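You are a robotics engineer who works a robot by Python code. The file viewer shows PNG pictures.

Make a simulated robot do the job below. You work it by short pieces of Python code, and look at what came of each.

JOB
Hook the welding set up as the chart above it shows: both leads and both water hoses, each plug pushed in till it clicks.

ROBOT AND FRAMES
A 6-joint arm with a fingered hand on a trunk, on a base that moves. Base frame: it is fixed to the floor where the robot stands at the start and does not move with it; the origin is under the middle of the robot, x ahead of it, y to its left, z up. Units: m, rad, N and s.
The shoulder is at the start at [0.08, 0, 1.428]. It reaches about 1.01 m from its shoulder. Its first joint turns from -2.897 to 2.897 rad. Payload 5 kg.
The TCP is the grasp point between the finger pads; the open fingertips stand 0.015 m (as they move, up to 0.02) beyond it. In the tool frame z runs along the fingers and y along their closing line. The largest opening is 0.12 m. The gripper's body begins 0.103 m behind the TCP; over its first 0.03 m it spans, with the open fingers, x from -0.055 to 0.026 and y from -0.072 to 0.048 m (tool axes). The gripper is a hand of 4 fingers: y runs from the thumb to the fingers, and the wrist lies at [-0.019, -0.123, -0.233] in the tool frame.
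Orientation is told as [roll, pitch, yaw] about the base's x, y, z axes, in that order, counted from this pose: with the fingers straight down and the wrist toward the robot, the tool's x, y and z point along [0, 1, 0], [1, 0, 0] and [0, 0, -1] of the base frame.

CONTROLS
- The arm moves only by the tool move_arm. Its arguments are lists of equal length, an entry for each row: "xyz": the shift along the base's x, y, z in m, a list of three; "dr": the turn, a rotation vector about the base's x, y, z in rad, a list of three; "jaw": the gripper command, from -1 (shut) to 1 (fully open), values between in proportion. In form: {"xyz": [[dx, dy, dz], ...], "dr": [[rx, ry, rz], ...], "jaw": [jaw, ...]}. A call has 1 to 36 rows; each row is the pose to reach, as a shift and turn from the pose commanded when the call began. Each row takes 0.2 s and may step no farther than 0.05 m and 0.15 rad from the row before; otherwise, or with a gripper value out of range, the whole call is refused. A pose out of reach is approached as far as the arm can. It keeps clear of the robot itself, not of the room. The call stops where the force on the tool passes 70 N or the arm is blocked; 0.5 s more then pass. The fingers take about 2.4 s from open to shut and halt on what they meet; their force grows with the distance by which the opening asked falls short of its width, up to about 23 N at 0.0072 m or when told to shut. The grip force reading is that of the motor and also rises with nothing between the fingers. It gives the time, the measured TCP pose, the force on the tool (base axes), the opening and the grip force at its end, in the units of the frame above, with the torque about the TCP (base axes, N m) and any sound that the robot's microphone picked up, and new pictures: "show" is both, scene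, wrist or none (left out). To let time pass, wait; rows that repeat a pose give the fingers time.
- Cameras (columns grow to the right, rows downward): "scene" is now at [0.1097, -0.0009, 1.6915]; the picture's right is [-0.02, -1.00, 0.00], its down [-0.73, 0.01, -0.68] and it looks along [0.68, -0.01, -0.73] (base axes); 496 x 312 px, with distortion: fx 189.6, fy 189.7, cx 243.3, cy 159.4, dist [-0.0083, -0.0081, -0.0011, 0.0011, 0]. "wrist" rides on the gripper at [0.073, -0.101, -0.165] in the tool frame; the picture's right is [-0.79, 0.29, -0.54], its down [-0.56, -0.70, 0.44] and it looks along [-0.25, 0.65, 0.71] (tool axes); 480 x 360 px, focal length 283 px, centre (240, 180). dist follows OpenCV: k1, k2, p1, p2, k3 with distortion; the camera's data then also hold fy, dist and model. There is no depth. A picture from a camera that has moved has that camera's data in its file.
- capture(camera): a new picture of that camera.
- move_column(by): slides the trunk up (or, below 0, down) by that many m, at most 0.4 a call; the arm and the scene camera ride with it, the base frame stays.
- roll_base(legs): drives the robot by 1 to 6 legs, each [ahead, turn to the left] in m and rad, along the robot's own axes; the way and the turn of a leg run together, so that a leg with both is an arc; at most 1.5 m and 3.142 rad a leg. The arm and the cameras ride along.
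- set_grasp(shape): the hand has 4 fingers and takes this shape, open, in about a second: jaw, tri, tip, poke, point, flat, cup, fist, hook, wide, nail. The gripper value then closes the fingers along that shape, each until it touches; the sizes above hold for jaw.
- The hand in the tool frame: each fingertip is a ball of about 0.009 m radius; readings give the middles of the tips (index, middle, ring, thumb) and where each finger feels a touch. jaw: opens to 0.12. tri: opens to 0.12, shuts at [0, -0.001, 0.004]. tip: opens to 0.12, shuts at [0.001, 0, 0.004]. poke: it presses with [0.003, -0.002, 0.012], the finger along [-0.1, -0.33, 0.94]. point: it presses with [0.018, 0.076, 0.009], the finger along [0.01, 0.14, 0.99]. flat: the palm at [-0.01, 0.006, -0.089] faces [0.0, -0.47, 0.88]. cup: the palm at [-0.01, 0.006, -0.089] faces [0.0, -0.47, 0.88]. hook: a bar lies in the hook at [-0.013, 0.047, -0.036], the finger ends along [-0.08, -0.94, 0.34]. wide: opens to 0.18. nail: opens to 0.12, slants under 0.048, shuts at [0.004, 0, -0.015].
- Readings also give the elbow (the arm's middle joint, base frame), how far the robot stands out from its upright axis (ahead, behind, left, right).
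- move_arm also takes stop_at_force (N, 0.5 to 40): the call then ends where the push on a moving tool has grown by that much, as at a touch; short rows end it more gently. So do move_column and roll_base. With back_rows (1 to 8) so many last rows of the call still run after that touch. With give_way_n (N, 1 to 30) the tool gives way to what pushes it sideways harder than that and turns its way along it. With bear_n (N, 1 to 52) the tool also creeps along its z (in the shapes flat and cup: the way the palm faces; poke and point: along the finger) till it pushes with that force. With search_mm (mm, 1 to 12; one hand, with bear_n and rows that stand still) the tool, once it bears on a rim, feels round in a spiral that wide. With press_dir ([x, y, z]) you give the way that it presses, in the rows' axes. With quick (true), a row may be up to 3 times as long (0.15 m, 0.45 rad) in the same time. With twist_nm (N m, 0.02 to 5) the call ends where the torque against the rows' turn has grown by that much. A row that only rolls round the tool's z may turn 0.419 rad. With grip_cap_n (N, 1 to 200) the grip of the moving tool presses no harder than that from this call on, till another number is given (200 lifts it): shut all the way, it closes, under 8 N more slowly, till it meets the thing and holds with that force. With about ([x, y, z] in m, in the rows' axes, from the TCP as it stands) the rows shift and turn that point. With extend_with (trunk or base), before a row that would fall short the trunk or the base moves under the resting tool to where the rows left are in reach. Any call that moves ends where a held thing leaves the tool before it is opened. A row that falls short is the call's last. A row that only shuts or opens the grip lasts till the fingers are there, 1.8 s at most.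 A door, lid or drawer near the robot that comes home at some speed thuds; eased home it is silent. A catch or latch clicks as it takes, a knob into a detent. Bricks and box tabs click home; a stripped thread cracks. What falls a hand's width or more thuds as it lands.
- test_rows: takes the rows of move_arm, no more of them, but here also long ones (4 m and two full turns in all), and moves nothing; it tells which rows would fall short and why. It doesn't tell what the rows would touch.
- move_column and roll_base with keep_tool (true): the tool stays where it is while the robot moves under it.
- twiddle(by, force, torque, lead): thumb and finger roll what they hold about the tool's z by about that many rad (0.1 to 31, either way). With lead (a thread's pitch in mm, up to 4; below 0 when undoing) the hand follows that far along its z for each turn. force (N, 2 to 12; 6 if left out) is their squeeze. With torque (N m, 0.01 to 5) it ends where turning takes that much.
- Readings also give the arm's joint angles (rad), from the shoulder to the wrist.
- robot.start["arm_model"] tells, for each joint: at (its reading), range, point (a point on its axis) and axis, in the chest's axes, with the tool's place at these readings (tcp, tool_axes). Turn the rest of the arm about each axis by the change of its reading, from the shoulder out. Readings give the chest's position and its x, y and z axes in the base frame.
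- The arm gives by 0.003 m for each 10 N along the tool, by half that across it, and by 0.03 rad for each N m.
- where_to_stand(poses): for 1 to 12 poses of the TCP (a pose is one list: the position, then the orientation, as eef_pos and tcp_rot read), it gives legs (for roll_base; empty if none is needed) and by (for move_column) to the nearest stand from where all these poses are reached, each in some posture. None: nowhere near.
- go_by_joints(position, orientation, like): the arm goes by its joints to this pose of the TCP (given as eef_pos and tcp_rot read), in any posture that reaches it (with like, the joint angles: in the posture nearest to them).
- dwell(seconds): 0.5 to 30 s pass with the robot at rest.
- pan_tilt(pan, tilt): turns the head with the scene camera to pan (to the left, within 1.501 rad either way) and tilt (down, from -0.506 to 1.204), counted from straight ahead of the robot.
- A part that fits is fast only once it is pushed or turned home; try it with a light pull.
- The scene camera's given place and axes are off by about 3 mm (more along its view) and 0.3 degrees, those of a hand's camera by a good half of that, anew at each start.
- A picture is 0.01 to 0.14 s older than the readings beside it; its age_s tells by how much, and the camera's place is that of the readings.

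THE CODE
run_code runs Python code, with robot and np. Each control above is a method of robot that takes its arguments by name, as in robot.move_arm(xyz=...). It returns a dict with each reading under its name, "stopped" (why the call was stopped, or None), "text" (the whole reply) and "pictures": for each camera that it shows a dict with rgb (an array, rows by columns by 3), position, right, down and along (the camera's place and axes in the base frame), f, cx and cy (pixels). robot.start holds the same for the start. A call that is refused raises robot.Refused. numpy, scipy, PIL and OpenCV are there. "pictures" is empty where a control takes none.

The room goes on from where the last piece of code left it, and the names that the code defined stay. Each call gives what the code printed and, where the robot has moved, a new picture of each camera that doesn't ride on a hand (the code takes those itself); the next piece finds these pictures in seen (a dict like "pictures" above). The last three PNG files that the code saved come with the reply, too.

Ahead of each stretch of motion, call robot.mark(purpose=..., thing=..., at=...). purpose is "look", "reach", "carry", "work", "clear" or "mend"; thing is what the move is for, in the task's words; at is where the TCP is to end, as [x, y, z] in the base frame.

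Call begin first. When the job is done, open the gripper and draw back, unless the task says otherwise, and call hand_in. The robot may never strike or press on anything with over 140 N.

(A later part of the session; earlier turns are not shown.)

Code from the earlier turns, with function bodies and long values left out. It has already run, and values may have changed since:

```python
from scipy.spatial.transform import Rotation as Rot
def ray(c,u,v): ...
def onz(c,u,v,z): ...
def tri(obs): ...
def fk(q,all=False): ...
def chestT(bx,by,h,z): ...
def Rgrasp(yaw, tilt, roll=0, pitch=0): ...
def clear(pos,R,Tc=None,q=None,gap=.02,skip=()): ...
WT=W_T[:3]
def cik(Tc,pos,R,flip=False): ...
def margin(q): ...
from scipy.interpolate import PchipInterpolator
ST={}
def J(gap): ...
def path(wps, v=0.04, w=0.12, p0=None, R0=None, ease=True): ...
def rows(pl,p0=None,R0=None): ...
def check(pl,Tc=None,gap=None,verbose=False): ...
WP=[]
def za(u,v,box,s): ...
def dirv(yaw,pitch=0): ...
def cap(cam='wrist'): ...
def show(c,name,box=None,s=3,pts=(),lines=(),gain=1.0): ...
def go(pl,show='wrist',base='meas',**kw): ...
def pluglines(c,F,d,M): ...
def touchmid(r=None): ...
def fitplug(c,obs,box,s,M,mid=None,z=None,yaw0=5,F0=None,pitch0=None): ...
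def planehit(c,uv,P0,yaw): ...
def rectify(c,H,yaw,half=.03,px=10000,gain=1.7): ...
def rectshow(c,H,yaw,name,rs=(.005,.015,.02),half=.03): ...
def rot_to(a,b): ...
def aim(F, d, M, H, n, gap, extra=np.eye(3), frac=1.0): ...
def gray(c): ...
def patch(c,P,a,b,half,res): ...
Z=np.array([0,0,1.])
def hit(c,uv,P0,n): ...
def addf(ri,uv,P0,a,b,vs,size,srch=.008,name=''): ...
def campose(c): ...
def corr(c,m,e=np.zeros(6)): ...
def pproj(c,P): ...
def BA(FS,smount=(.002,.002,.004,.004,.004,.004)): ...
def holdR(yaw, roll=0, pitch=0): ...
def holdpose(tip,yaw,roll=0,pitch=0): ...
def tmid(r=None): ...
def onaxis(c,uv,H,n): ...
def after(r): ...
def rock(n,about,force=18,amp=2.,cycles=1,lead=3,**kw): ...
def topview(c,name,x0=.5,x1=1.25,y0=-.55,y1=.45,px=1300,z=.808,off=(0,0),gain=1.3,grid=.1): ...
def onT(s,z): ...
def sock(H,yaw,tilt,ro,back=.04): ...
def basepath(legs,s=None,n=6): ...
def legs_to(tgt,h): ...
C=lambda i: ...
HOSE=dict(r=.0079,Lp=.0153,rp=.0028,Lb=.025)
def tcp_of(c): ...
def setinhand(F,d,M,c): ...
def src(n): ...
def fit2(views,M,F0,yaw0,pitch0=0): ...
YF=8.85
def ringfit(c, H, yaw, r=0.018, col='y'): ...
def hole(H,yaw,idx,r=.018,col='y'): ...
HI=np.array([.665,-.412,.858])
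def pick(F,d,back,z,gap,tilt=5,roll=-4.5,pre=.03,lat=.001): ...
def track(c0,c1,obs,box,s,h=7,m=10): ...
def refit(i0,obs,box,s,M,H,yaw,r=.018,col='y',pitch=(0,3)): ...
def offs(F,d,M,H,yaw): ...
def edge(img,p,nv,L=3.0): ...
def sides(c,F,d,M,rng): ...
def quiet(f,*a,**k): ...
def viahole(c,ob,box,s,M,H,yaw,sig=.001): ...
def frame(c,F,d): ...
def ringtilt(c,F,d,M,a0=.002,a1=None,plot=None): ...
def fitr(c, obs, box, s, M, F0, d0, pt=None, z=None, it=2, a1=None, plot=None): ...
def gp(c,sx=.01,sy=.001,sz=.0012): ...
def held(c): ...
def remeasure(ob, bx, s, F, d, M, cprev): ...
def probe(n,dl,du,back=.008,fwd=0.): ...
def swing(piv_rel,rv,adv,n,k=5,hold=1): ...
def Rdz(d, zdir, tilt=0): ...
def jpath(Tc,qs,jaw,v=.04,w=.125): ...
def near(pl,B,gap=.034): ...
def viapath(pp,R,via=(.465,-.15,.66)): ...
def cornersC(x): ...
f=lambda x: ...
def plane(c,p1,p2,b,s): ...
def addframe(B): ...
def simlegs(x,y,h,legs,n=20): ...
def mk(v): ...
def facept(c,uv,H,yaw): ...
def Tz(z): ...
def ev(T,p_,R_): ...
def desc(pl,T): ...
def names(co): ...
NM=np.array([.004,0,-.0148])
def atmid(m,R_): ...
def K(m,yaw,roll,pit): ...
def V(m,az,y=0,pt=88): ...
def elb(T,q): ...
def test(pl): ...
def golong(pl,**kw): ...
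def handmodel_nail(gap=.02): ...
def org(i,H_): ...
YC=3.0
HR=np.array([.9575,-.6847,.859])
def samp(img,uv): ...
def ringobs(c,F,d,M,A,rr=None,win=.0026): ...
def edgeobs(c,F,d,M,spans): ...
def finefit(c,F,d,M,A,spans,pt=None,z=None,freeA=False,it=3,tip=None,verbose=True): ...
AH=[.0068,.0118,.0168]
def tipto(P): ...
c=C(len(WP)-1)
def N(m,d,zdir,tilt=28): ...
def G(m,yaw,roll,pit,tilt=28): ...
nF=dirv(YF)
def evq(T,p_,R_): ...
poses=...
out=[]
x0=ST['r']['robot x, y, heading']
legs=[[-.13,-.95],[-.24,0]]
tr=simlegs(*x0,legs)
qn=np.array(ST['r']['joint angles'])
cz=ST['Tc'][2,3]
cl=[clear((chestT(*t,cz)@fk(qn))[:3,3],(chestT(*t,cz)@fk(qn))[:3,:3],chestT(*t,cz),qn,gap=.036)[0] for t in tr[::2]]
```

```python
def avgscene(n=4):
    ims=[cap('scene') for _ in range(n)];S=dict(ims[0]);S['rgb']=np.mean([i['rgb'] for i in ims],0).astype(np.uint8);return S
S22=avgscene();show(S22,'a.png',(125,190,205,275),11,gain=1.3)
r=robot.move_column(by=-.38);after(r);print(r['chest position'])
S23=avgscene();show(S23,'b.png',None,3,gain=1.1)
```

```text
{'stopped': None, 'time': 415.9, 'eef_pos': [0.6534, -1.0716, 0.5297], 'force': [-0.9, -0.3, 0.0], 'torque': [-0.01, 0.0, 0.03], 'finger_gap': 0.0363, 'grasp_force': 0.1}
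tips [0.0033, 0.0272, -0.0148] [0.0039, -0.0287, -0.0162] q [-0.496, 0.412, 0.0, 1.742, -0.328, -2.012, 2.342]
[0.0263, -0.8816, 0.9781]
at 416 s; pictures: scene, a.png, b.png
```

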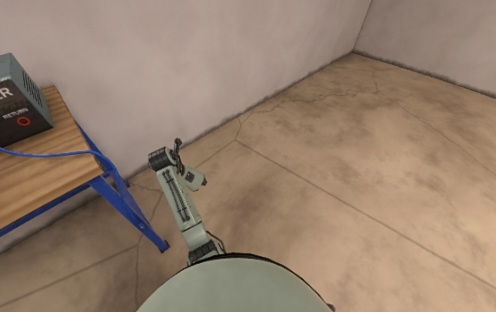

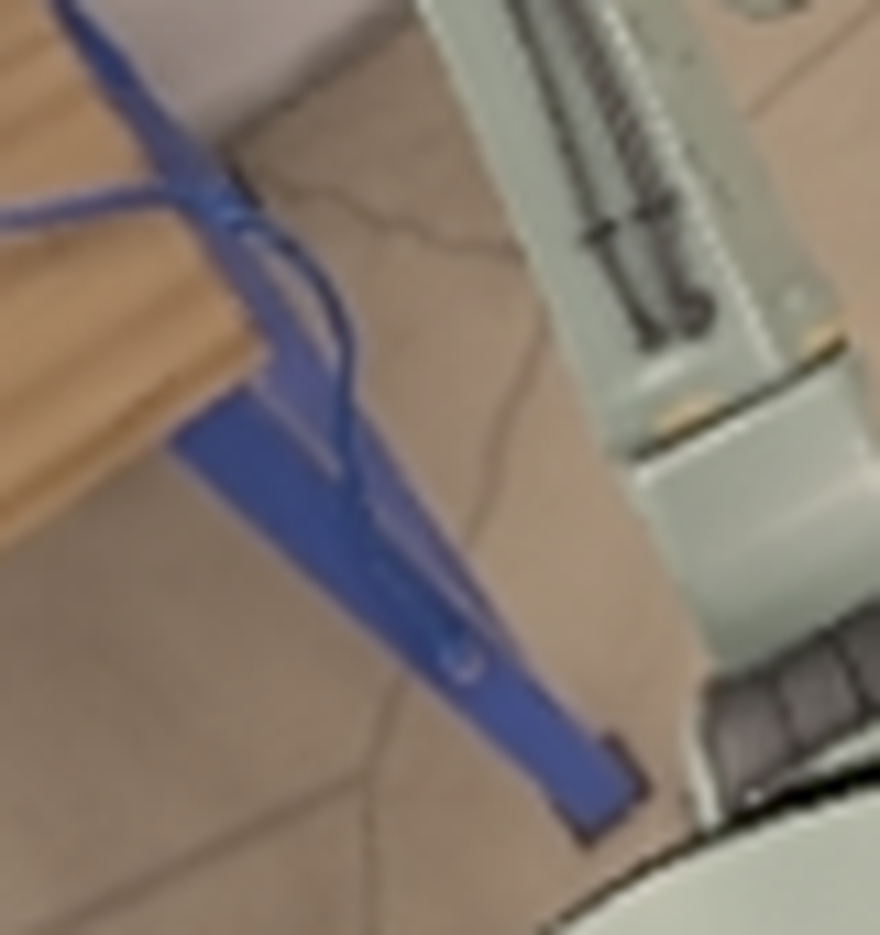

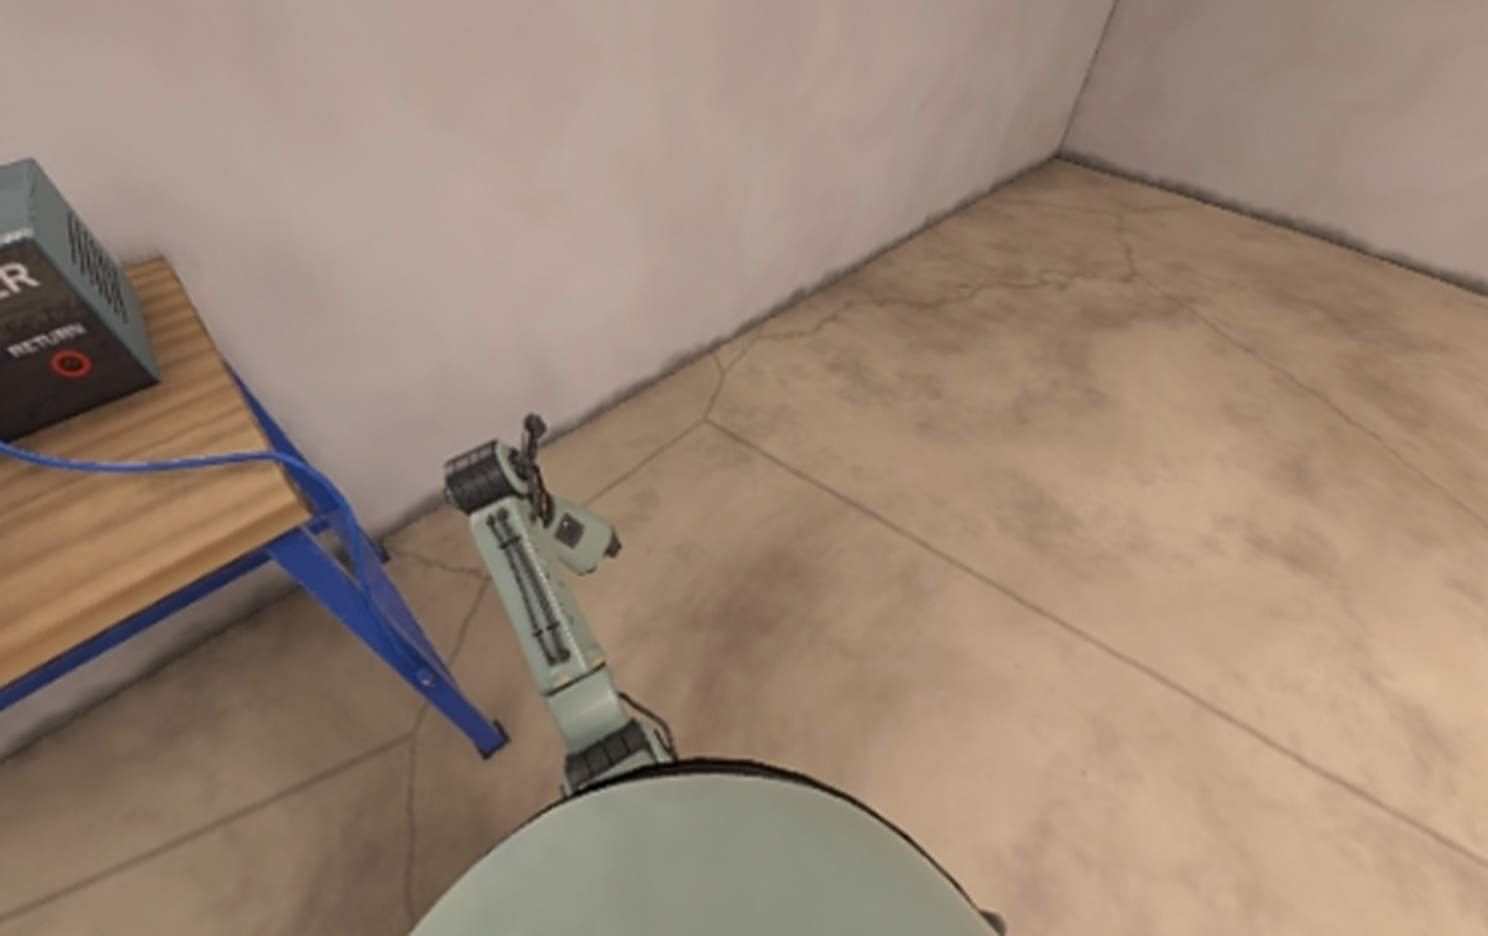

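```python
show(S23,'a.png',(95,150,175,255),10,gain=1.4)
P,e=tri([(S22,*za(462,668,(125,190),11)),(S23,*za(426,680,(0,0),3))]);print(P,e)
for z in (.3,.35,.4,.45): print(z,onz(S22,*za(462,668,(125,190),11),z),onz(S23,*za(426,680,(0,0),3),z))
print('foot',onz(S22,*za(585,845,(125,190),11),0),onz(S23,*za(487,757,(0,0),3),0))
```

```text
[ 0.6824 -0.7936  0.3658] [0.0001, 0.0001]
0.3 [ 0.7125 -0.7857  0.3   ] [ 0.7254 -0.7818  0.3   ]
0.35 [ 0.6896 -0.7918  0.35  ] [ 0.6927 -0.7907  0.35  ]
0.4 [ 0.6668 -0.7979  0.4   ] [ 0.66   -0.7995  0.4   ]
0.45 [ 0.6439 -0.804   0.45  ] [ 0.6272 -0.8083  0.45  ]
foot [ 0.6868 -0.7671  0.    ] [ 0.6839 -0.77    0.    ]
at 416 s; pictures: a.png
```

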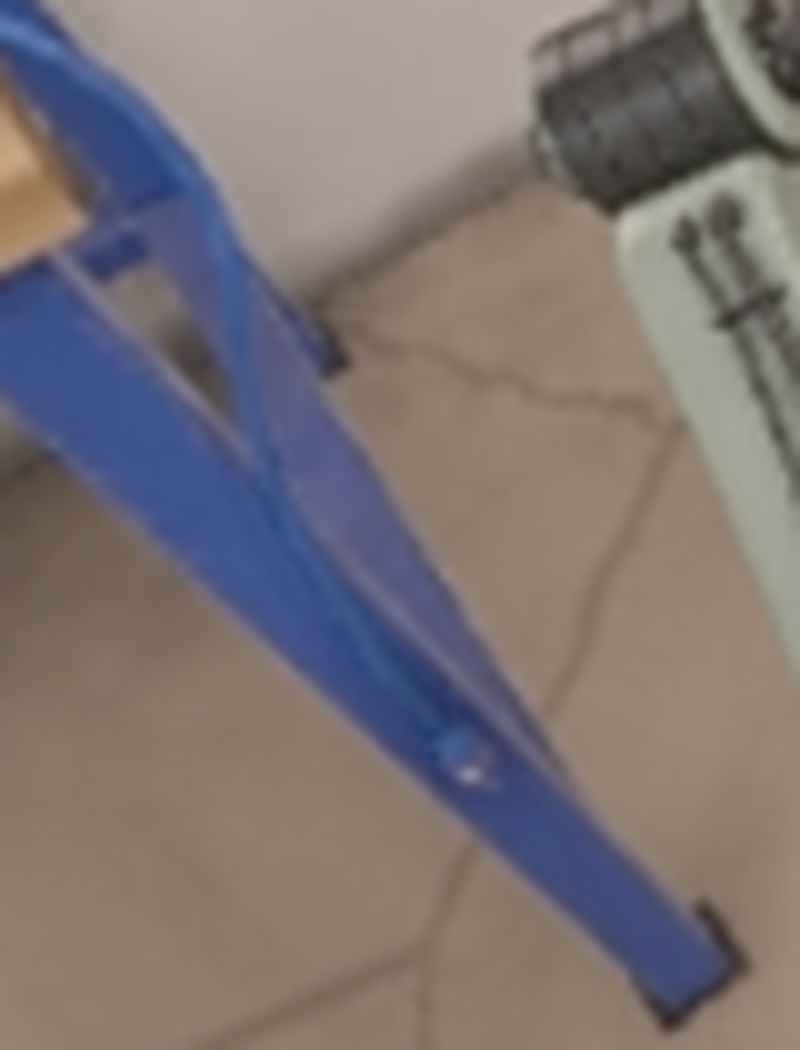

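```python
from scipy.interpolate import splprep,splev
def curve(pts,box,s,n=200):
    a=np.array([za(*p,box,s) for p in pts]);tck,_=splprep(a.T,s=0,k=3);return np.array(splev(np.linspace(0,1,n),tck)).T
A_=curve([(0,35),(90,85),(165,150),(215,220),(238,290),(245,380),(268,480),(310,570),(370,660),(440,735)],(95,150),10)
B_=curve([(165,192),(225,208),(290,245),(335,305),(347,370),(345,450),(355,510),(385,570),(430,630)],(125,190),11)
def azel(c,uv):
    o,d=ray(c,*uv);return np.degrees(np.arctan2(d[1],d[0]))
aA=np.array([azel(S23,u) for u in A_]);aB=np.array([azel(S22,u) for u in B_]);iA,iB=aA.argmin(),aB.argmin();print(aA[[0,iA,-1]],aB[[0,iB,-1]])
for i in range(0,200,14):
    j=np.abs(aB[:iB+1]-aA[i]).argmin() if i<=iA else iB+np.abs(aB[iB:]-aA[i]).argmin()
    print(i,j,tri([(S23,*A_[i]),(S22,*B_[j])]))
cap('wrist');show(C(len(WP)-1),'a.png',None,2)
```

```text
[10.3228  8.8519 15.028 ] [10.629   8.358  14.7311]
0 5 (array([ 0.7523, -0.8301,  0.7858]), [0.0007, 0.0007])
14 17 (array([ 0.754 , -0.8372,  0.7662]), [0.0005, 0.0005])
28 27 (array([ 0.7621, -0.8415,  0.7387]), [0.0004, 0.0004])
42 33 (array([ 0.7861, -0.8409,  0.6949]), [0.0007, 0.0007])
56 82 (array([ 0.6568, -0.862 ,  0.7764]), [0.0005, 0.0005])
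70 88 (array([ 0.6756, -0.856 ,  0.7345]), [0.0006, 0.0006])
84 99 (array([ 0.6815, -0.8476,  0.7018]), [0.0005, 0.0005])
98 114 (array([ 0.6763, -0.8371,  0.6797]), [0.0007, 0.0007])
112 128 (array([ 0.6747, -0.8263,  0.6527]), [0.0006, 0.0006])
126 141 (array([ 0.6753, -0.8169,  0.6204]), [0.0005, 0.0005])
140 155 (array([ 0.6706, -0.8105,  0.5915]), [0.0005, 0.0005])
154 173 (array([ 0.6475, -0.8105,  0.5832]), [0.0006, 0.0006])
168 197 (array([ 0.6001, -0.8186,  0.6068]), [0.0006, 0.0006])
182 199 (array([ 0.6419, -0.8061,  0.5136]), [0.0006, 0.0006])
196 199 (array([ 0.7078, -0.7882,  0.3763]), [0.0011, 0.0011])
WP 110
at 416 s; pictures: a.png
```

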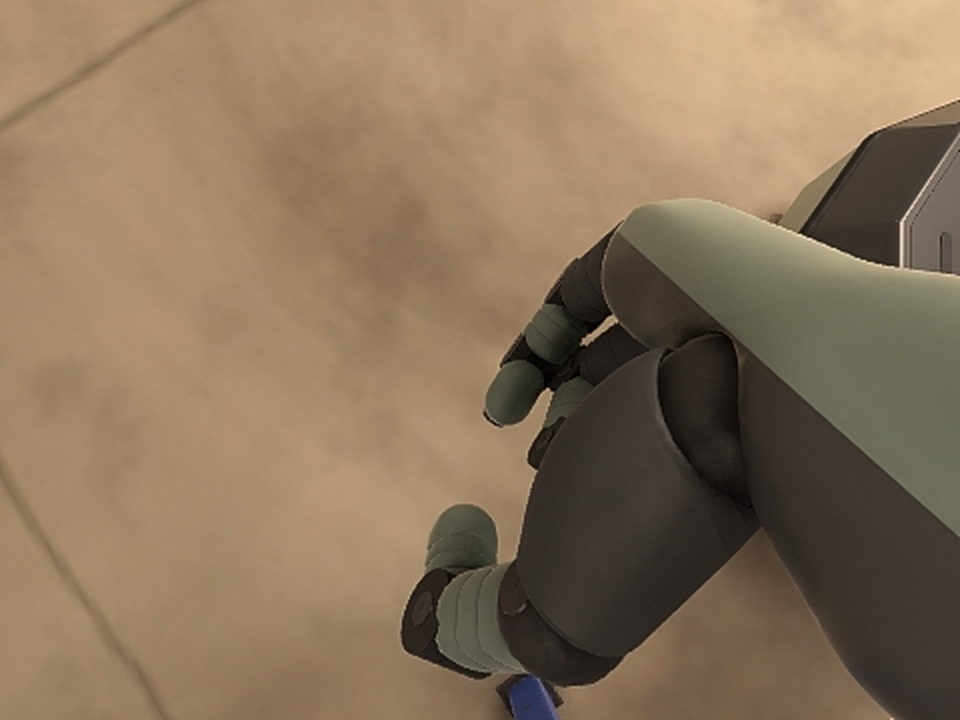

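```python
PK=[N((.677,-.793,.385),-Z,dirv(5),2),N((.60,-.80,.40),(-.15,0,-1),dirv(5),5),N((.54,-.70,.41),(-.15,.15,-1),dirv(3),7),N((.52,-.50,.46),dirv(100,-55),dirv(0),8),G((.49,-.38,.62),90,-65,-12,8),G((.50,-.37,.78),55,-50,12,8),G((.57,-.42,.85),20,-42,10,8),G(HI-nF*.05,YF,-40,3,8),G(HI-nF*.016,YF,-40,0,10)]
hb=np.radians(-100);b0=np.array([.0244,-.8778]);bd=-np.array([np.cos(hb),np.sin(hb)])
def TB(s,cz): b=b0+bd*s;return chestT(b[0],b[1],hb,cz)
for i,(p_,R_) in enumerate(PK):
    print(i,p_.round(2),(p_+R_@WT).round(2))
    for cz in ((.85,.92,.98) if i<4 else (.98,1.1,1.2,1.3)):
        o=[]
        for s in (0,.15,.3,.45,.6,.75):
            q=cik(TB(s,cz),p_,R_);o.append('   --   ' if q is None else '%5.2f/%4.1f'%(evq(TB(s,cz),p_,R_),q[6]))
        print('    ',cz,o)
print(clear(*PK[-1],TB(.6,1.25),cik(TB(.6,1.25),*PK[-1])))
```

```text
0 [ 0.69 -0.79  0.39] [ 0.47 -0.93  0.42]
     0.85 ['-0.11/-3.1', '-0.11/-3.1', '-0.12/ 3.1', ' 0.04/ 3.0', '   --   ', '   --   ']
     0.92 [' 0.19/ 2.8', ' 0.10/ 2.9', ' 0.14/ 2.9', '   --   ', '   --   ', '   --   ']
     0.98 [' 0.42/ 2.5', ' 0.38/ 2.6', ' 0.35/ 2.5', '   --   ', '   --   ', '   --   ']
1 [ 0.62 -0.8   0.4 ] [ 0.4  -0.94  0.47]
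     0.85 [' 0.48/-2.5', ' 0.32/-2.7', ' 0.20/-2.8', ' 0.06/-2.9', ' 0.07/ 2.9', '   --   ']
     0.92 [' 0.20/-2.8', ' 0.09/-2.9', '-0.00/-3.0', '-0.11/ 3.1', '   --   ', '   --   ']
     0.98 ['-0.08/-3.1', '-0.11/-3.1', '-0.08/ 3.1', ' 0.15/ 2.9', '   --   ', '   --   ']
2 [ 0.56 -0.7   0.41] [ 0.34 -0.84  0.47]
     0.85 [' 0.65/-2.2', ' 0.48/-2.5', ' 0.37/-2.6', ' 0.31/-2.7', ' 0.14/-2.8', '   --   ']
     0.92 [' 0.37/-2.6', ' 0.22/-2.8', ' 0.16/-2.8', ' 0.10/-2.9', '-0.06/-3.1', '   --   ']
     0.98 ['-0.08/-3.1', '-0.01/-3.0', '-0.02/-3.0', '-0.09/-3.1', ' 0.05/ 2.9', '   --   ']
3 [ 0.54 -0.5   0.46] [ 0.31 -0.64  0.45]
     0.85 [' 0.32/ 1.1', ' 0.14/-2.9', ' 0.41/-2.6', ' 0.53/-2.5', ' 0.42/-2.4', ' 0.19/-2.4']
     0.92 [' 0.07/ 1.7', ' 0.17/ 2.7', ' 0.07/-2.9', ' 0.32/-2.7', ' 0.39/-2.6', ' 0.15/-2.6']
     0.98 ['-0.07/ 1.9', ' 0.00/ 2.5', '-0.12/ 3.1', ' 0.14/-2.9', ' 0.25/-2.8', ' 0.12/-2.8']
4 [ 0.5  -0.38  0.61] [ 0.25 -0.44  0.61]
     0.98 ['-1.04/ 1.5', ' 0.06/ 1.3', ' 0.23/ 1.3', ' 0.35/ 1.6', ' 0.24/-1.8', ' 0.10/-1.6']
     1.1 ['   --   ', ' 0.01/ 1.8', ' 0.23/ 1.8', ' 0.37/ 2.3', ' 0.30/-2.3', ' 0.17/-1.9']
     1.2 ['   --   ', '-0.46/ 2.2', ' 0.23/ 2.2', ' 0.17/ 2.6', ' 0.41/-2.6', ' 0.44/-2.2']
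     1.3 ['   --   ', '   --   ', '-0.14/ 2.6', ' 0.06/ 2.8', ' 0.15/-2.9', ' 0.38/-2.6']
5 [ 0.51 -0.38  0.77] [ 0.27 -0.28  0.81]
     0.98 ['-2.25/ 1.8', '-1.32/ 1.3', '-0.47/ 1.1', ' 0.13/ 1.0', '-0.15/ 0.9', '-0.21/ 0.3']
     1.1 ['   --   ', '-1.10/ 1.6', '-0.06/ 1.4', ' 0.20/ 1.4', ' 0.13/ 1.4', ' 0.09/ 0.4']
     1.2 ['   --   ', '-1.11/ 1.9', ' 0.04/ 1.7', ' 0.20/ 1.7', ' 0.41/ 1.8', ' 0.28/ 0.8']
     1.3 ['   --   ', '   --   ', '-0.03/ 2.0', ' 0.20/ 2.0', ' 0.61/ 2.1', '-0.17/-2.9']
6 [ 0.57 -0.43  0.84] [ 0.43 -0.22  0.92]
     0.98 ['   --   ', '-2.02/ 1.5', '-1.35/ 1.1', '-0.72/ 0.8', '-0.09/ 0.7', ' 0.00/ 0.5']
     1.1 ['   --   ', '-1.92/ 1.8', '-1.04/ 1.4', '-0.27/ 1.2', ' 0.30/ 1.1', ' 0.14/ 0.9']
     1.2 ['   --   ', '   --   ', '-0.87/ 1.6', '-0.01/ 1.5', ' 0.42/ 1.4', ' 0.34/ 1.3']
     1.3 ['   --   ', '   --   ', '-0.87/ 1.9', ' 0.09/ 1.7', ' 0.47/ 1.7', ' 0.59/ 1.6']
7 [ 0.62 -0.43  0.85] [ 0.52 -0.2   0.94]
     0.98 ['   --   ', '   --   ', '-1.57/ 1.1', '-0.95/ 0.8', '-0.32/ 0.7', ' 0.28/ 0.5']
     1.1 ['   --   ', '   --   ', '-1.37/ 1.4', '-0.63/ 1.1', ' 0.01/ 1.0', ' 0.37/ 0.9']
     1.2 ['   --   ', '   --   ', '-1.29/ 1.7', '-0.44/ 1.4', ' 0.22/ 1.3', ' 0.52/ 1.2']
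     1.3 ['   --   ', '   --   ', '-1.43/ 2.1', '-0.37/ 1.7', ' 0.29/ 1.5', ' 0.60/ 1.4']
8 [ 0.65 -0.42  0.85] [ 0.55 -0.2   0.94]
     0.98 ['   --   ', '   --   ', '-1.61/ 1.2', '-0.98/ 0.9', '-0.35/ 0.7', ' 0.31/ 0.6']
     1.1 ['   --   ', '   --   ', '-1.45/ 1.5', '-0.70/ 1.2', '-0.06/ 1.0', ' 0.44/ 0.9']
     1.2 ['   --   ', '   --   ', '-1.41/ 1.8', '-0.54/ 1.4', ' 0.12/ 1.3', ' 0.53/ 1.1']
     1.3 ['   --   ', '   --   ', '   --   ', '-0.49/ 1.7', ' 0.21/ 1.5', ' 0.61/ 1.4']
[(0.003, 'knuck', 'feed'), (0.074, 'curl', 'table')]
at 416 s; pictures: none, as the robot has not moved
```

```python
def evb(T,p_,R_,flip):
    q=cik(T,p_,R_,flip)
    if q is None: return -9
    e=fk(q,True)[1][3];w=p_+R_@WT
    return min(margin(q),e[0]*8+.1,(T[2,3]+e[2]-.37)*8 if e[0]<.35 else 9,(np.linalg.norm(w[:2]-T[:2,3])-.30)*8,(q[3]-.3)*2)
out=[]
for bx_ in np.arange(-.05,.3,.05):
  for by_ in np.arange(-.7,-.15,.05):
    for h in (-90,-60,-30,0,30):
        hi=max((min(evb(chestT(bx_,by_,np.radians(h),cz),*p,False) for p in PK[6:]),cz) for cz in (1.1,1.2,1.3))
        if hi[0]<.1: continue
        lo=max((min(evb(chestT(bx_,by_,np.radians(h),cz),*p,True) for p in PK[:3]),cz) for cz in (.8,.86,.92,.98))
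        mi=max((min(max(evb(chestT(bx_,by_,np.radians(h),cz),*p,f) for f in (0,1)) for p in PK[3:6]),cz) for cz in (.9,1.0,1.1))
        out.append((round(min(lo[0],hi[0]),2),round(bx_,2),round(by_,2),h,np.round(lo,2),np.round(mi,2),np.round(hi,2)))
out.sort(key=lambda x:-x[0])
for x in out[:24]: print(*x)
```

```text
0.22 0.05 -0.35 -60 [0.22 0.8 ] [-0.69  1.1 ] [0.22 1.3 ]
0.21 0.0 -0.4 -30 [0.27 0.8 ] [-0.42  1.1 ] [0.21 1.3 ]
0.2 -0.05 -0.45 -60 [0.37 0.8 ] [-0.04  1.1 ] [0.2 1.3]
0.2 0.0 -0.4 -60 [0.33 0.8 ] [-0.42  1.1 ] [0.2 1.3]
0.19 -0.05 -0.45 -30 [0.37 0.8 ] [-0.04  1.1 ] [0.19 1.3 ]
0.18 0.0 -0.5 30 [0.28 0.8 ] [-0.37  1.1 ] [0.18 1.3 ]
0.18 0.0 -0.45 0 [0.26 0.8 ] [-0.52  1.1 ] [0.18 1.3 ]
0.17 -0.05 -0.55 30 [0.33 0.8 ] [0.06 0.9 ] [0.17 1.3 ]
0.17 -0.05 -0.5 0 [0.33 0.8 ] [-0.03  0.9 ] [0.17 1.3 ]
0.16 0.05 -0.45 30 [0.16 0.8 ] [-0.84  1.1 ] [0.2 1.3]
0.15 0.05 -0.4 -30 [0.19 0.8 ] [-0.81  1.1 ] [0.15 1.3 ]
0.14 -0.05 -0.5 -30 [0.29 0.8 ] [0.01 1.1 ] [0.14 1.3 ]
0.14 0.05 -0.4 -60 [0.25 0.8 ] [-0.81  1.1 ] [0.14 1.3 ]
0.13 0.0 -0.45 -60 [0.31 0.86] [-0.44  1.1 ] [0.13 1.3 ]
0.13 0.0 -0.45 -30 [0.29 0.8 ] [-0.44  1.1 ] [0.13 1.3 ]
0.13 0.05 -0.4 0 [0.13 0.8 ] [-0.81  1.1 ] [0.21 1.3 ]
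0.13 0.1 -0.35 -60 [0.13 0.8 ] [-1.05  1.1 ] [0.16 1.3 ]
0.12 -0.05 -0.6 30 [0.48 0.86] [0.22 0.9 ] [0.12 1.3 ]
0.12 -0.05 -0.55 0 [0.45 0.86] [0.13 0.9 ] [0.12 1.3 ]
0.12 0.05 -0.5 30 [0.22 0.86] [-0.76  1.1 ] [0.12 1.3 ]
0.12 0.05 -0.45 0 [0.19 0.86] [-0.84  1.1 ] [0.12 1.3 ]
0.12 0.1 -0.35 -90 [0.21 0.8 ] [-1.05  1.1 ] [0.12 1.3 ]
0.11 0.0 -0.55 30 [0.35 0.86] [-0.33  1.1 ] [0.11 1.3 ]
0.11 0.0 -0.5 0 [0.32 0.86] [-0.37  1.1 ] [0.11 1.3 ]
at 416 s; pictures: none, as the robot has not moved
```

```python
hb=np.radians(-95);bd=-np.array([np.cos(hb),np.sin(hb)])
def descq(T,qs,n=9,tilt=7,gap=.012):
    qs=np.array(qs);s=np.r_[0,np.cumsum(np.abs(np.diff(qs,axis=0)).max(1))];f=PchipInterpolator(s,qs)
    for q in f(np.linspace(0,s[-1],n)):
        M_=T@fk(q);p_,R_=M_[:3,3],M_[:3,:3];d_=R_@np.array([np.cos(np.radians(tilt)),0,np.sin(np.radians(tilt))]);w=p_+R_@WT;e=fk(q,True)[1][3]
        print('  m',(p_+R_@NM).round(2),'yaw %4.0f pitch %3.0f'%(np.degrees(np.arctan2(d_[1],d_[0])),np.degrees(np.arcsin(d_[2]))),'| mg %.2f'%margin(q),clear(p_,R_,T,q,gap=gap)[0],'w %.2f ex %.2f'%(np.linalg.norm(w[:2]-T[:2,3]),e[0]),q[[0,1,3,4,5,6]].round(2))
c1=.93
qa=cik(TB(0,c1),*N((.677,-.793,.385),-Z,dirv(5),2),True)
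qb=cik(TB(0,c1),*N((.62,-.83,.41),(-.12,-.05,-1),dirv(2),5),True)
qc=cik(TB(0,c1),*N((.54,-.92,.45),(-.2,-.1,-1),dirv(-8),7),True)
descq(TB(0,c1),[qa,qb,qc],5)
c2=c1+.13
print('base move');[descq(TB(s,c2),[qc,qc+1e-6],1) for s in (0,.3,.6)]
for fl in (0,1):
  for nm,pp in [('d',N((.55,-.37,.60),dirv(100,-45),(1,-.2,-.5),7)),('e',G((.52,-.36,.66),88,-35,-5,7)),('f',G((.52,-.38,.70),55,-35,8,7))]:
    q=cik(TB(.6,c2),*pp,fl);print(fl,nm,None if q is None else q.round(2))
```

```text
m [ 0.68 -0.79  0.39] yaw    5 pitch -85 | mg 1.01 (0.0, 'index', 'leg') w 0.45 ex 0.06 [-1.71  0.25  1.05 -1.29  0.72 -0.37]
  m [ 0.66 -0.8   0.39] yaw  -54 pitch -90 | mg 1.16 (0.019, 'index', 'leg') w 0.44 ex 0.07 [-1.7   0.19  1.21 -1.52  0.71 -0.09]
  m [ 0.63 -0.82  0.4 ] yaw -150 pitch -86 | mg 1.11 (0.046, 'index', 'leg') w 0.41 ex 0.07 [-1.67  0.1   1.41 -1.75  0.7   0.19]
  m [ 0.6  -0.85  0.42] yaw -150 pitch -82 | mg 0.87 (0.086, 'index', 'leg') w 0.38 ex 0.08 [-1.62 -0.02  1.65 -2.    0.72  0.46]
  m [ 0.54 -0.92  0.45] yaw -153 pitch -77 | mg 0.61 (0.157, 'curl', 'leg') w 0.33 ex 0.08 [-1.51 -0.17  1.94 -2.25  0.82  0.72]
base move
  m [ 0.54 -0.92  0.58] yaw -153 pitch -77 | mg 0.61 (0.157, 'curl', 'leg') w 0.33 ex 0.08 [-1.51 -0.17  1.94 -2.25  0.82  0.72]
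  m [ 0.57 -0.62  0.58] yaw -153 pitch -77 | mg 0.61 (0.153, 'curl', 'table') w 0.33 ex 0.08 [-1.51 -0.17  1.94 -2.25  0.82  0.72]
  m [ 0.59 -0.32  0.58] yaw -153 pitch -77 | mg 0.61 (0.123, 'palm', 'table') w 0.33 ex 0.08 [-1.51 -0.17  1.94 -2.25  0.82  0.72]
0 d [-1.34 -0.31  0.    1.95  1.45 -0.62 -2.15]
0 e [-1.51 -0.33  0.    2.33  0.25 -0.77 -0.23]
0 f [-1.89 -0.28  0.    2.38 -0.79 -1.06  0.94]
1 d [-1.34 -0.31  0.    1.95 -1.69  0.62  1.  ]
1 e [-1.51 -0.33  0.    2.33 -2.89  0.77  2.91]
1 f [-1.89 -0.28  0.    2.38  2.36  1.06 -2.2 ]
at 416 s; pictures: none, as the robot has not moved
```

```python
hb=np.radians(-88);bd=-np.array([np.cos(hb),np.sin(hb)])
c1=.795
for tl in (2,5):
    print(cik(TB(0,c1),*N((.677,-.793,.385),-Z,dirv(5),tl)).round(2))
qpre=cik(TB(0,c1),*N((.615,-.80,.385),-Z,dirv(5),5));print(qpre.round(2))
Tnow=TB(0,.978);q0=cik(Tnow,ST['p'],ST['R']);print(q0.round(2))
qmid=(q0+qpre)/2;qmid[0]+=.12;qmid[1]-=.05
descq(Tnow,[q0,qmid,qpre],12,gap=.03)
pl=jpath(Tnow,[q0,qmid,qpre],J(.03),v=.045,w=.135);print(len(pl))
```

```text
[-1.59  0.16  0.    1.57  1.33 -0.7  -2.83]
[-1.59  0.17  0.    1.6   1.24 -0.73 -2.71]
[-1.58  0.01  0.    1.78  1.21 -0.75 -2.67]
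[-1.47  0.54  0.    1.51 -0.33 -1.94  2.43]
  m [ 0.65 -1.08  0.54] yaw  -57 pitch  12 | mg 0.07 (0.111, 'fore', 'table') w 0.58 ex 0.10 [-1.47  0.54  1.51 -0.33 -1.94  2.43]
  m [ 0.65 -1.04  0.51] yaw  -28 pitch   8 | mg 0.18 (0.133, 'fore', 'table') w 0.56 ex 0.11 [-1.44  0.48  1.54 -0.19 -1.83  1.97]
  m [ 0.64 -1.    0.49] yaw    1 pitch   9 | mg 0.28 (0.153, 'fore', 'table') w 0.54 ex 0.11 [-1.42  0.42  1.56 -0.05 -1.72  1.51]
  m [ 0.62 -0.97  0.47] yaw   29 pitch  13 | mg 0.39 (0.127, 'cam', 'table') w 0.53 ex 0.11 [-1.41  0.36  1.59  0.09 -1.61  1.04]
  m [ 0.61 -0.94  0.46] yaw   57 pitch  17 | mg 0.50 (0.134, 'cam', 'table') w 0.51 ex 0.11 [-1.4   0.3   1.61  0.23 -1.51  0.58]
  m [ 0.59 -0.92  0.46] yaw   84 pitch  16 | mg 0.61 (0.109, 'knuck', 'leg') w 0.49 ex 0.10 [-1.4   0.25  1.64  0.37 -1.4   0.11]
  m [ 0.59 -0.9   0.46] yaw  108 pitch   8 | mg 0.72 (0.082, 'knuck', 'leg') w 0.48 ex 0.10 [-1.4   0.21  1.66  0.51 -1.29 -0.35]
  m [ 0.59 -0.88  0.46] yaw  126 pitch  -6 | mg 0.83 (0.074, 'knuck', 'leg') w 0.46 ex 0.10 [-1.42  0.16  1.69  0.65 -1.18 -0.81]
  m [ 0.6  -0.86  0.48] yaw  138 pitch -26 | mg 0.86 (0.06, 'curl', 'leg') w 0.44 ex 0.09 [-1.45  0.12  1.71  0.79 -1.07 -1.28]
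  m [ 0.61 -0.84  0.5 ] yaw  145 pitch -47 | mg 0.83 (0.058, 'curl', 'leg') w 0.43 ex 0.09 [-1.48  0.08  1.73  0.93 -0.96 -1.74]
  m [ 0.61 -0.82  0.53] yaw  147 pitch -69 | mg 0.80 (0.065, 'index', 'leg') w 0.41 ex 0.08 [-1.53  0.05  1.76  1.07 -0.86 -2.21]
  m [ 0.61 -0.8   0.57] yaw    5 pitch -88 | mg 0.33 (0.063, 'index', 'leg') w 0.39 ex 0.08 [-1.58  0.01  1.78  1.21 -0.75 -2.67]
39
at 416 s; pictures: none, as the robot has not moved
```

```python
robot.mark(purpose='reach',thing='other blue hose plug, hanging',at=[.69,-.792,.385])
r=robot.roll_base(legs=[[0,float(hb-ST['r']['robot x, y, heading'][2])]],keep_tool=True);after(r);print(r['robot x, y, heading'],r['chest position'])
if not r['stopped']:
    Tn=ST['Tc'].copy();Tl=Tn.copy();Tl[2,3]=c1
    qpre=cik(Tl,*N((.62,-.80,.385),-Z,dirv(5),5));q0=np.array(r['joint angles']);qmid=(q0+qpre)/2;qmid[0]+=.12;qmid[1]-=.05
    pl=jpath(Tn,[q0,qmid,qpre],J(.03),v=.047,w=.147);check(pl)
    if test(pl):
        r=golong(pl,show='none')
        if not r['stopped']:
            r=robot.move_column(by=c1-r['chest position'][2]);after(r)
            cap('wrist');c=C(len(WP)-1);show(c,'a.png',None,3,gain=1.2,pts=[(.678,-.793,.37)])
```

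```text
{'stopped': None, 'time': 423.8, 'eef_pos': [0.6537, -1.0725, 0.5302], 'force': [-0.2, 0.2, -0.2], 'torque': [-0.01, 0.03, 0.0], 'finger_gap': 0.0363, 'grasp_force': 0.0}
tips [0.0033, 0.0272, -0.0148] [0.0039, -0.0287, -0.0162] q [-1.473, 0.541, 0.0, 1.518, -0.325, -1.941, 2.438]
[0.0227, -0.8802, -1.536] [0.0262, -0.8814, 0.9782]
rows 36 joint margin 0.08 at 0 clear (0.052, 'curl', 'leg') at 27 max dq 0.17 end q [-1.59  0.02  0.    1.77  1.2  -0.74 -2.67]
would fall short: row 12, 13, 14, 15, 16, 17, 18, 19 (row 12: joint 6 at its end (1 is at the shoulder); short by 0.009 m and 2.81 rad; another posture of the arm reaches the last pose; with extend_with the robot looks for a place from which the rows are in reach)
at 424 s; pictures: scene
```

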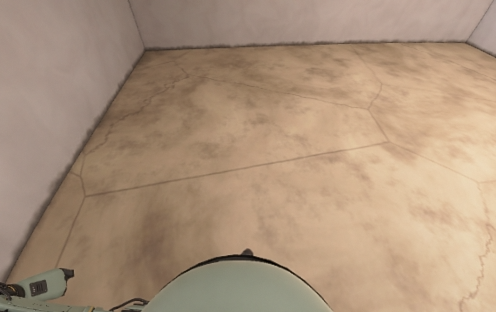

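```python
print([round(float(Rot.from_matrix(x[1]@ST['R'].T).magnitude()),2) for x in pl])
h1,h2=pl[:18],pl[18:]
if test(h1):
    r=go(h1,show='none')
    if not r['stopped'] and not any('out of reach' in k for k in r):
        r=go(h2,base='cmd',show='none')
        if not r['stopped'] and not any('out of reach' in k for k in r):
            r=robot.move_column(by=c1-r['chest position'][2]);after(r)
            cap('wrist');c=C(len(WP)-1);show(c,'a.png',None,3,gain=1.2,pts=[(.678,-.793,.37)])
```

```text
[0.07, 0.18, 0.34, 0.48, 0.62, 0.77, 0.91, 1.06, 1.2, 1.34, 1.48, 1.62, 1.76, 1.9, 2.04, 2.17, 2.31, 2.44, 2.57, 2.69, 2.82, 2.94, 3.06, 3.11, 3.0, 2.89, 2.79, 2.7, 2.6, 2.52, 2.45, 2.37, 2.31, 2.26, 2.21, 2.2]
every row is in reach
Traceback (most recent call last):
  File "code238", line 5, in <module>
    r=go(h1,show='none')
  File "code26", line 6, in go
    r=robot.move_arm(**rows(pl,p0,R0),show=show,**kw);upd(r);ST['jaw']=pl[-1][2];brief(r)
Refused: row 3 steps farther than a row can; nothing moved
at 424 s; pictures: scene
```

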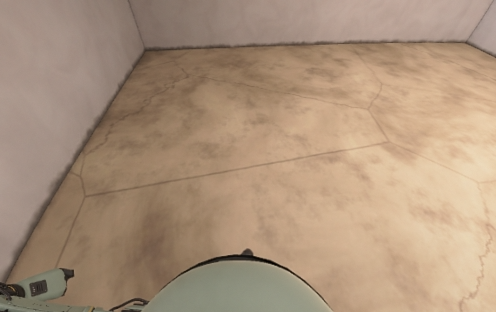

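```python
def maxstep(pl,p0,R0):
    rw=rows(pl,p0,R0);a=np.vstack([[0,0,0],rw['dr']]);b=np.vstack([[0,0,0],rw['xyz']])
    return np.linalg.norm(np.diff(a,axis=0),axis=1),np.linalg.norm(np.diff(b,axis=0),axis=1)
def bad(r): return bool(r['stopped']) or any('out of reach' in k for k in r)
pl=jpath(Tn,[q0,qmid,qpre],J(.03),v=.042,w=.128);n=len(pl)//2;h1,h2=pl[:n],pl[n:]
m1,m2=maxstep(h1,ST['p'],ST['R']),maxstep(h2,h1[-1][0],h1[-1][1]);print(len(pl),m1[0].max(),m2[0].max(),m1[1].max())
if max(m1[0].max(),m2[0].max())<.149:
    r=go(h1,show='none')
    if not bad(r):
        r=go(h2,base='cmd',show='none')
        if not bad(r):
            r=robot.move_column(by=c1-r['chest position'][2]);after(r)
            cap('wrist');c=C(len(WP)-1);show(c,'a.png',None,3,gain=1.2,pts=[(.678,-.793,.37)])
```

```text
41 0.13735779179041074 0.13753251432743335 0.012539454425236497
{'stopped': None, 'time': 428.2, 'eef_pos': [0.5959, -0.9151, 0.4409], 'force': [-0.4, 0.1, -0.1], 'torque': [-0.02, -0.01, 0.0], 'finger_gap': 0.0289, 'grasp_force': 0.0, "joints allow a turn about the tool's z of": [1.571, -1.745]}
tips [0.0036, 0.0245, -0.0142] [0.0035, -0.0253, -0.016] q [-1.41, 0.257, 0.0, 1.632, 0.368, -1.393, 0.115]
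err [ 0.0013 -0.0005 -0.0008] [-0.3523 -0.2159  0.2895]
{'stopped': None, 'time': 432.8, 'eef_pos': [0.6344, -0.798, 0.5704], 'force': [0.2, -0.8, 0.3], 'torque': [0.0, 0.03, 0.03], 'finger_gap': 0.0289, 'grasp_force': 0.1, "joints allow a turn about the tool's z of": [0.698, -1.92]}
tips [0.0036, 0.0245, -0.0142] [0.0035, -0.0253, -0.016] q [-1.588, 0.026, 0.0, 1.772, 1.204, -0.74, -2.663]
err [-0.0004  0.0007 -0.0007] [ 0.2749  0.1326 -0.0416]

{'stopped': None, 'time': 435.6, 'eef_pos': [0.6346, -0.7987, 0.3882], 'force': [0.2, -0.3, -0.1], 'torque': [0.0, 0.01, -0.03], 'finger_gap': 0.0289, 'grasp_force': 0.1}
tips [0.0036, 0.0245, -0.0142] [0.0035, -0.0253, -0.016] q [-1.588, 0.024, 0.0, 1.773, 1.204, -0.74, -2.662]
WP 111
at 436 s; pictures: scene, a.png
```

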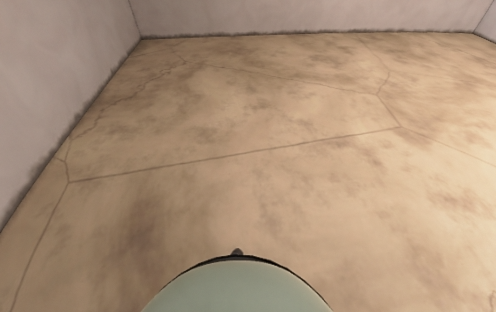

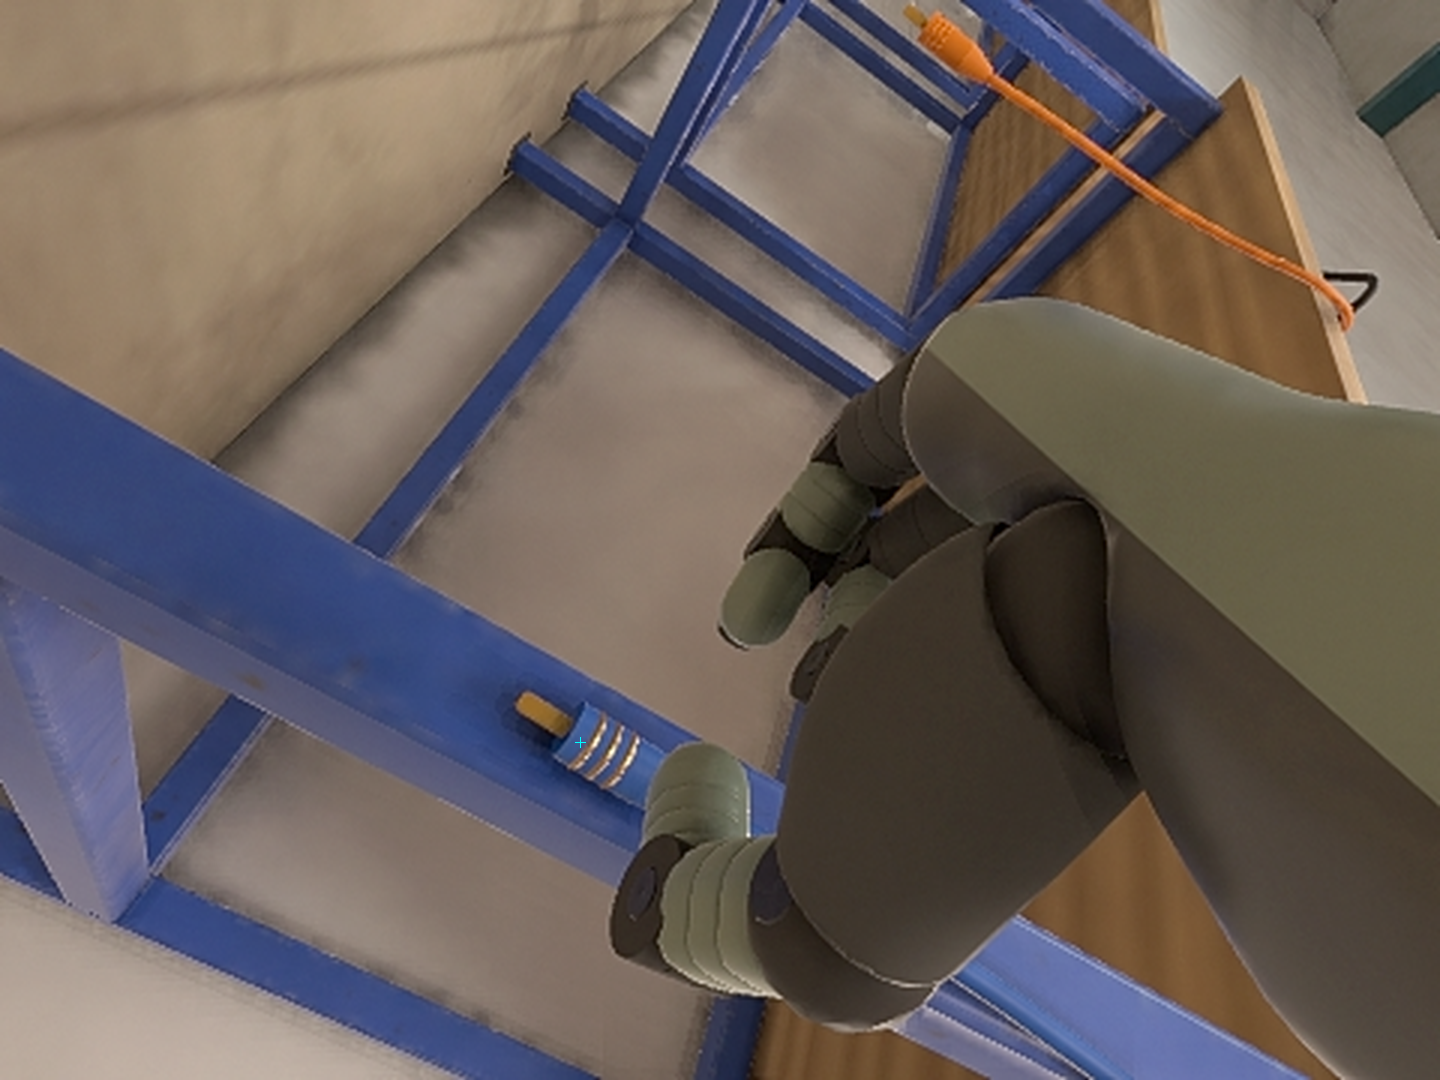

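```python
bxq=(160,215,240,285);show(c,'a.png',bxq,12,gain=1.3)
P,e=tri([(c,*za(605,752,(0,0),3)),(S23,*za(462,760,(95,150),10))]);print(P,e)
F0=P-Z*.01
F,d=fitplug(c,dict(tip=(520,698),fu=(588,702),fl=(553,755)),(0,0),3,HOSE,mid=P,yaw0=0,F0=F0,pitch0=(-89,5))
def frameq(d): return d
show(c,'b.png',bxq,12,gain=1.3,lines=pluglines(c,F,d,HOSE))
```

```text
[ 0.68   -0.7923  0.3778] [0.0014, 0.0014]
F [ 0.6785 -0.7905  0.3657] yaw 123.7 pitch -86.0 sd [  0.0062   0.0037   0.0013 481.4631   1.7383] res [ 2.   0.6 -1.8  0.7 -0.8 -0.6  1.3 -1.4 -0.1  0.6]
pinch behind front 0.0123
at 436 s; pictures: a.png, b.png
```

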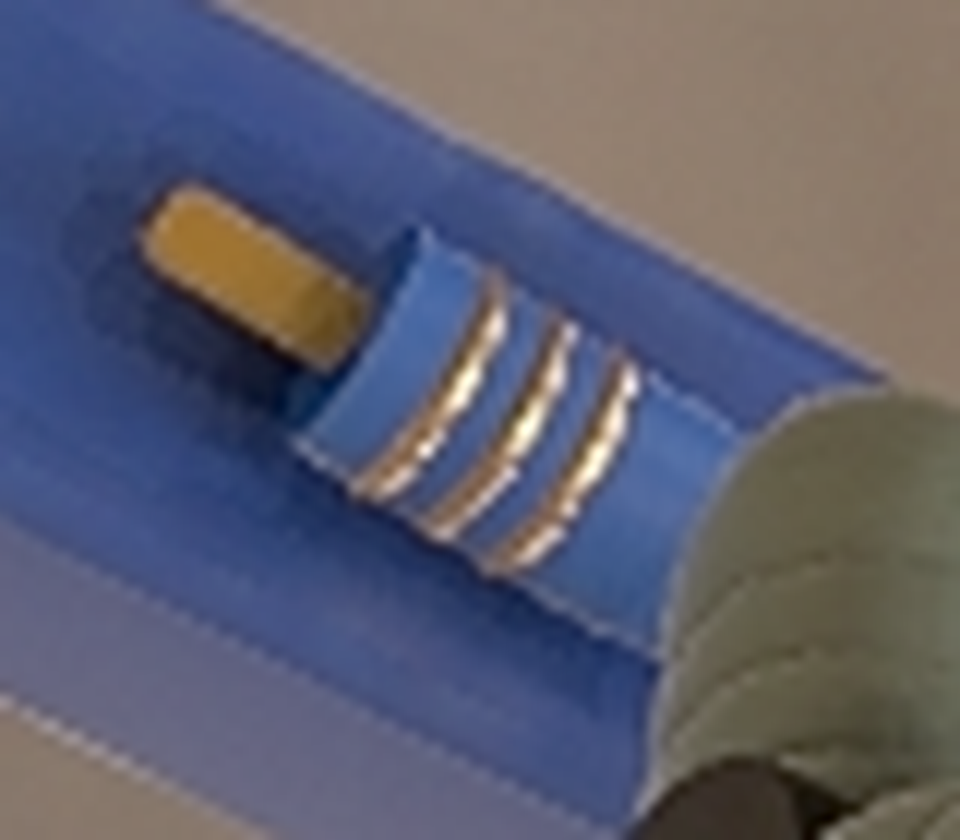

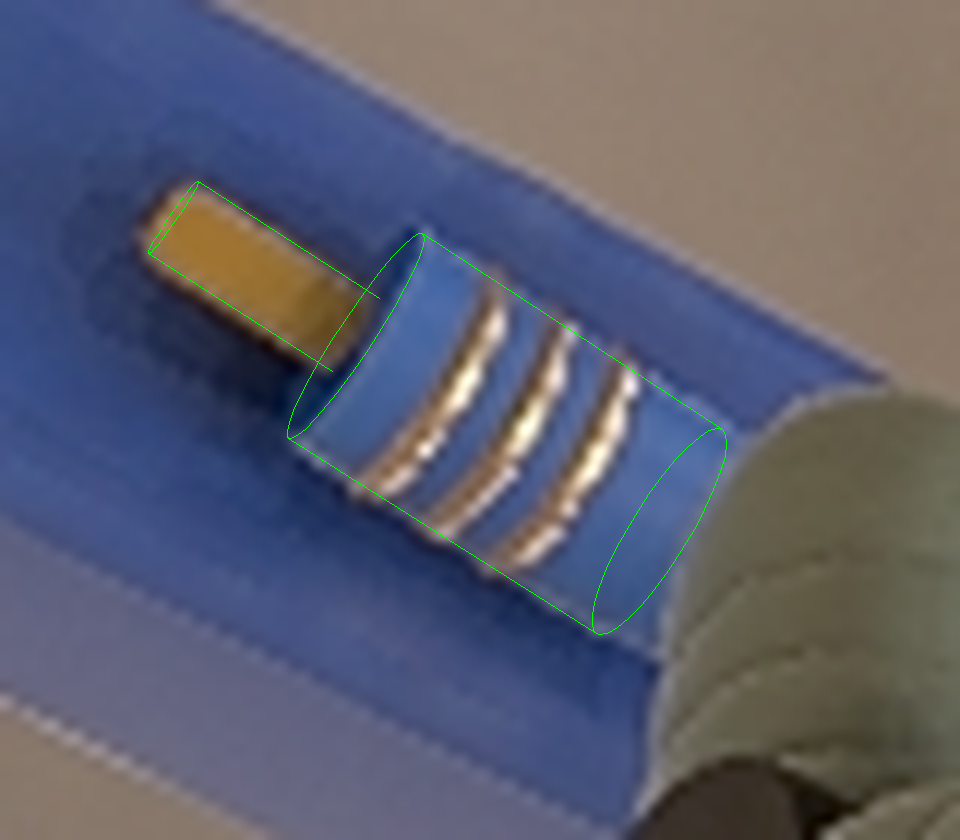

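```python
F1,d1,_=finefit(c,F,d,HOSE,AH,[(0,.001,.004,.0079),(1,.001,.004,.0079),(0,.0195,.024,.0079),(1,.0195,.024,.0079),(0,-.011,-.004,.0028),(1,-.011,-.004,.0028)],tip=np.array(za(160,208,bxq,12)))
for xf in (.680,.686,.692):
    H_=np.array([xf,-.793,.38]);print(xf,[facept(c,za(*uv,bxq,12),H_,5).round(4) for uv in [(205,0),(885,385),(0,520),(620,835)]])
Rq=Rdz(d1*np.array([0,1,1]),dirv(5),4);mq=F1-d1*.016
pl=path([(atmid(mq-dirv(5)*.022,Rq),Rq,J(.029))],v=.02);check(pl)
r=go(pl+[pl[-1]]);c2=C(len(WP)-1);show(c2,'a.png',(180,190,280,280),10,gain=1.3,lines=pluglines(c2,F1,d1,HOSE))
```

```text
F [ 0.6734 -0.7936  0.3636] yaw 167.0 pitch -85.2 A [0.0068 0.0118 0.0168] sd [ 0.0019  0.0011  0.0005 11.9378  0.9903] n 51 33 rms 0.33
0.68 [array([ 0.6783, -0.7734,  0.3461]), array([ 0.6783, -0.7736,  0.4027]), array([ 0.6817, -0.812 ,  0.3506]), array([ 0.6816, -0.8115,  0.3957])]
0.686 [array([ 0.6839, -0.7695,  0.3465]), array([ 0.684 , -0.7697,  0.4047]), array([ 0.6874, -0.8092,  0.3511]), array([ 0.6874, -0.8087,  0.3976])]
0.692 [array([ 0.6896, -0.7656,  0.347 ]), array([ 0.6896, -0.7659,  0.4067]), array([ 0.6932, -0.8065,  0.3517]), array([ 0.6931, -0.8059,  0.3994])]
rows 2 joint margin 0.24 at 1 clear (0.024, 'index', 'leg') at 1 max dq 0.06 end q [-1.59  0.1   0.    1.65  1.29 -0.71 -2.76]
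{'stopped': None, 'time': 436.5, 'eef_pos': [0.669, -0.7944, 0.3819], 'force': [0.2, -0.1, 1.1], 'torque': [0.0, 0.03, -0.02], 'finger_gap': 0.0289, 'grasp_force': 0.0, "joints allow a turn about the tool's z of": [0.524, -2.094]}
tips [0.0036, 0.0245, -0.0142] [0.0035, -0.0253, -0.016] q [-1.592, 0.103, 0.0, 1.641, 1.299, -0.71, -2.772]
err [ 0.0012  0.0002 -0.0006] [-0.0156 -0.2535  0.0491]
WP 112
at 437 s; pictures: scene, w.png, a.png
```

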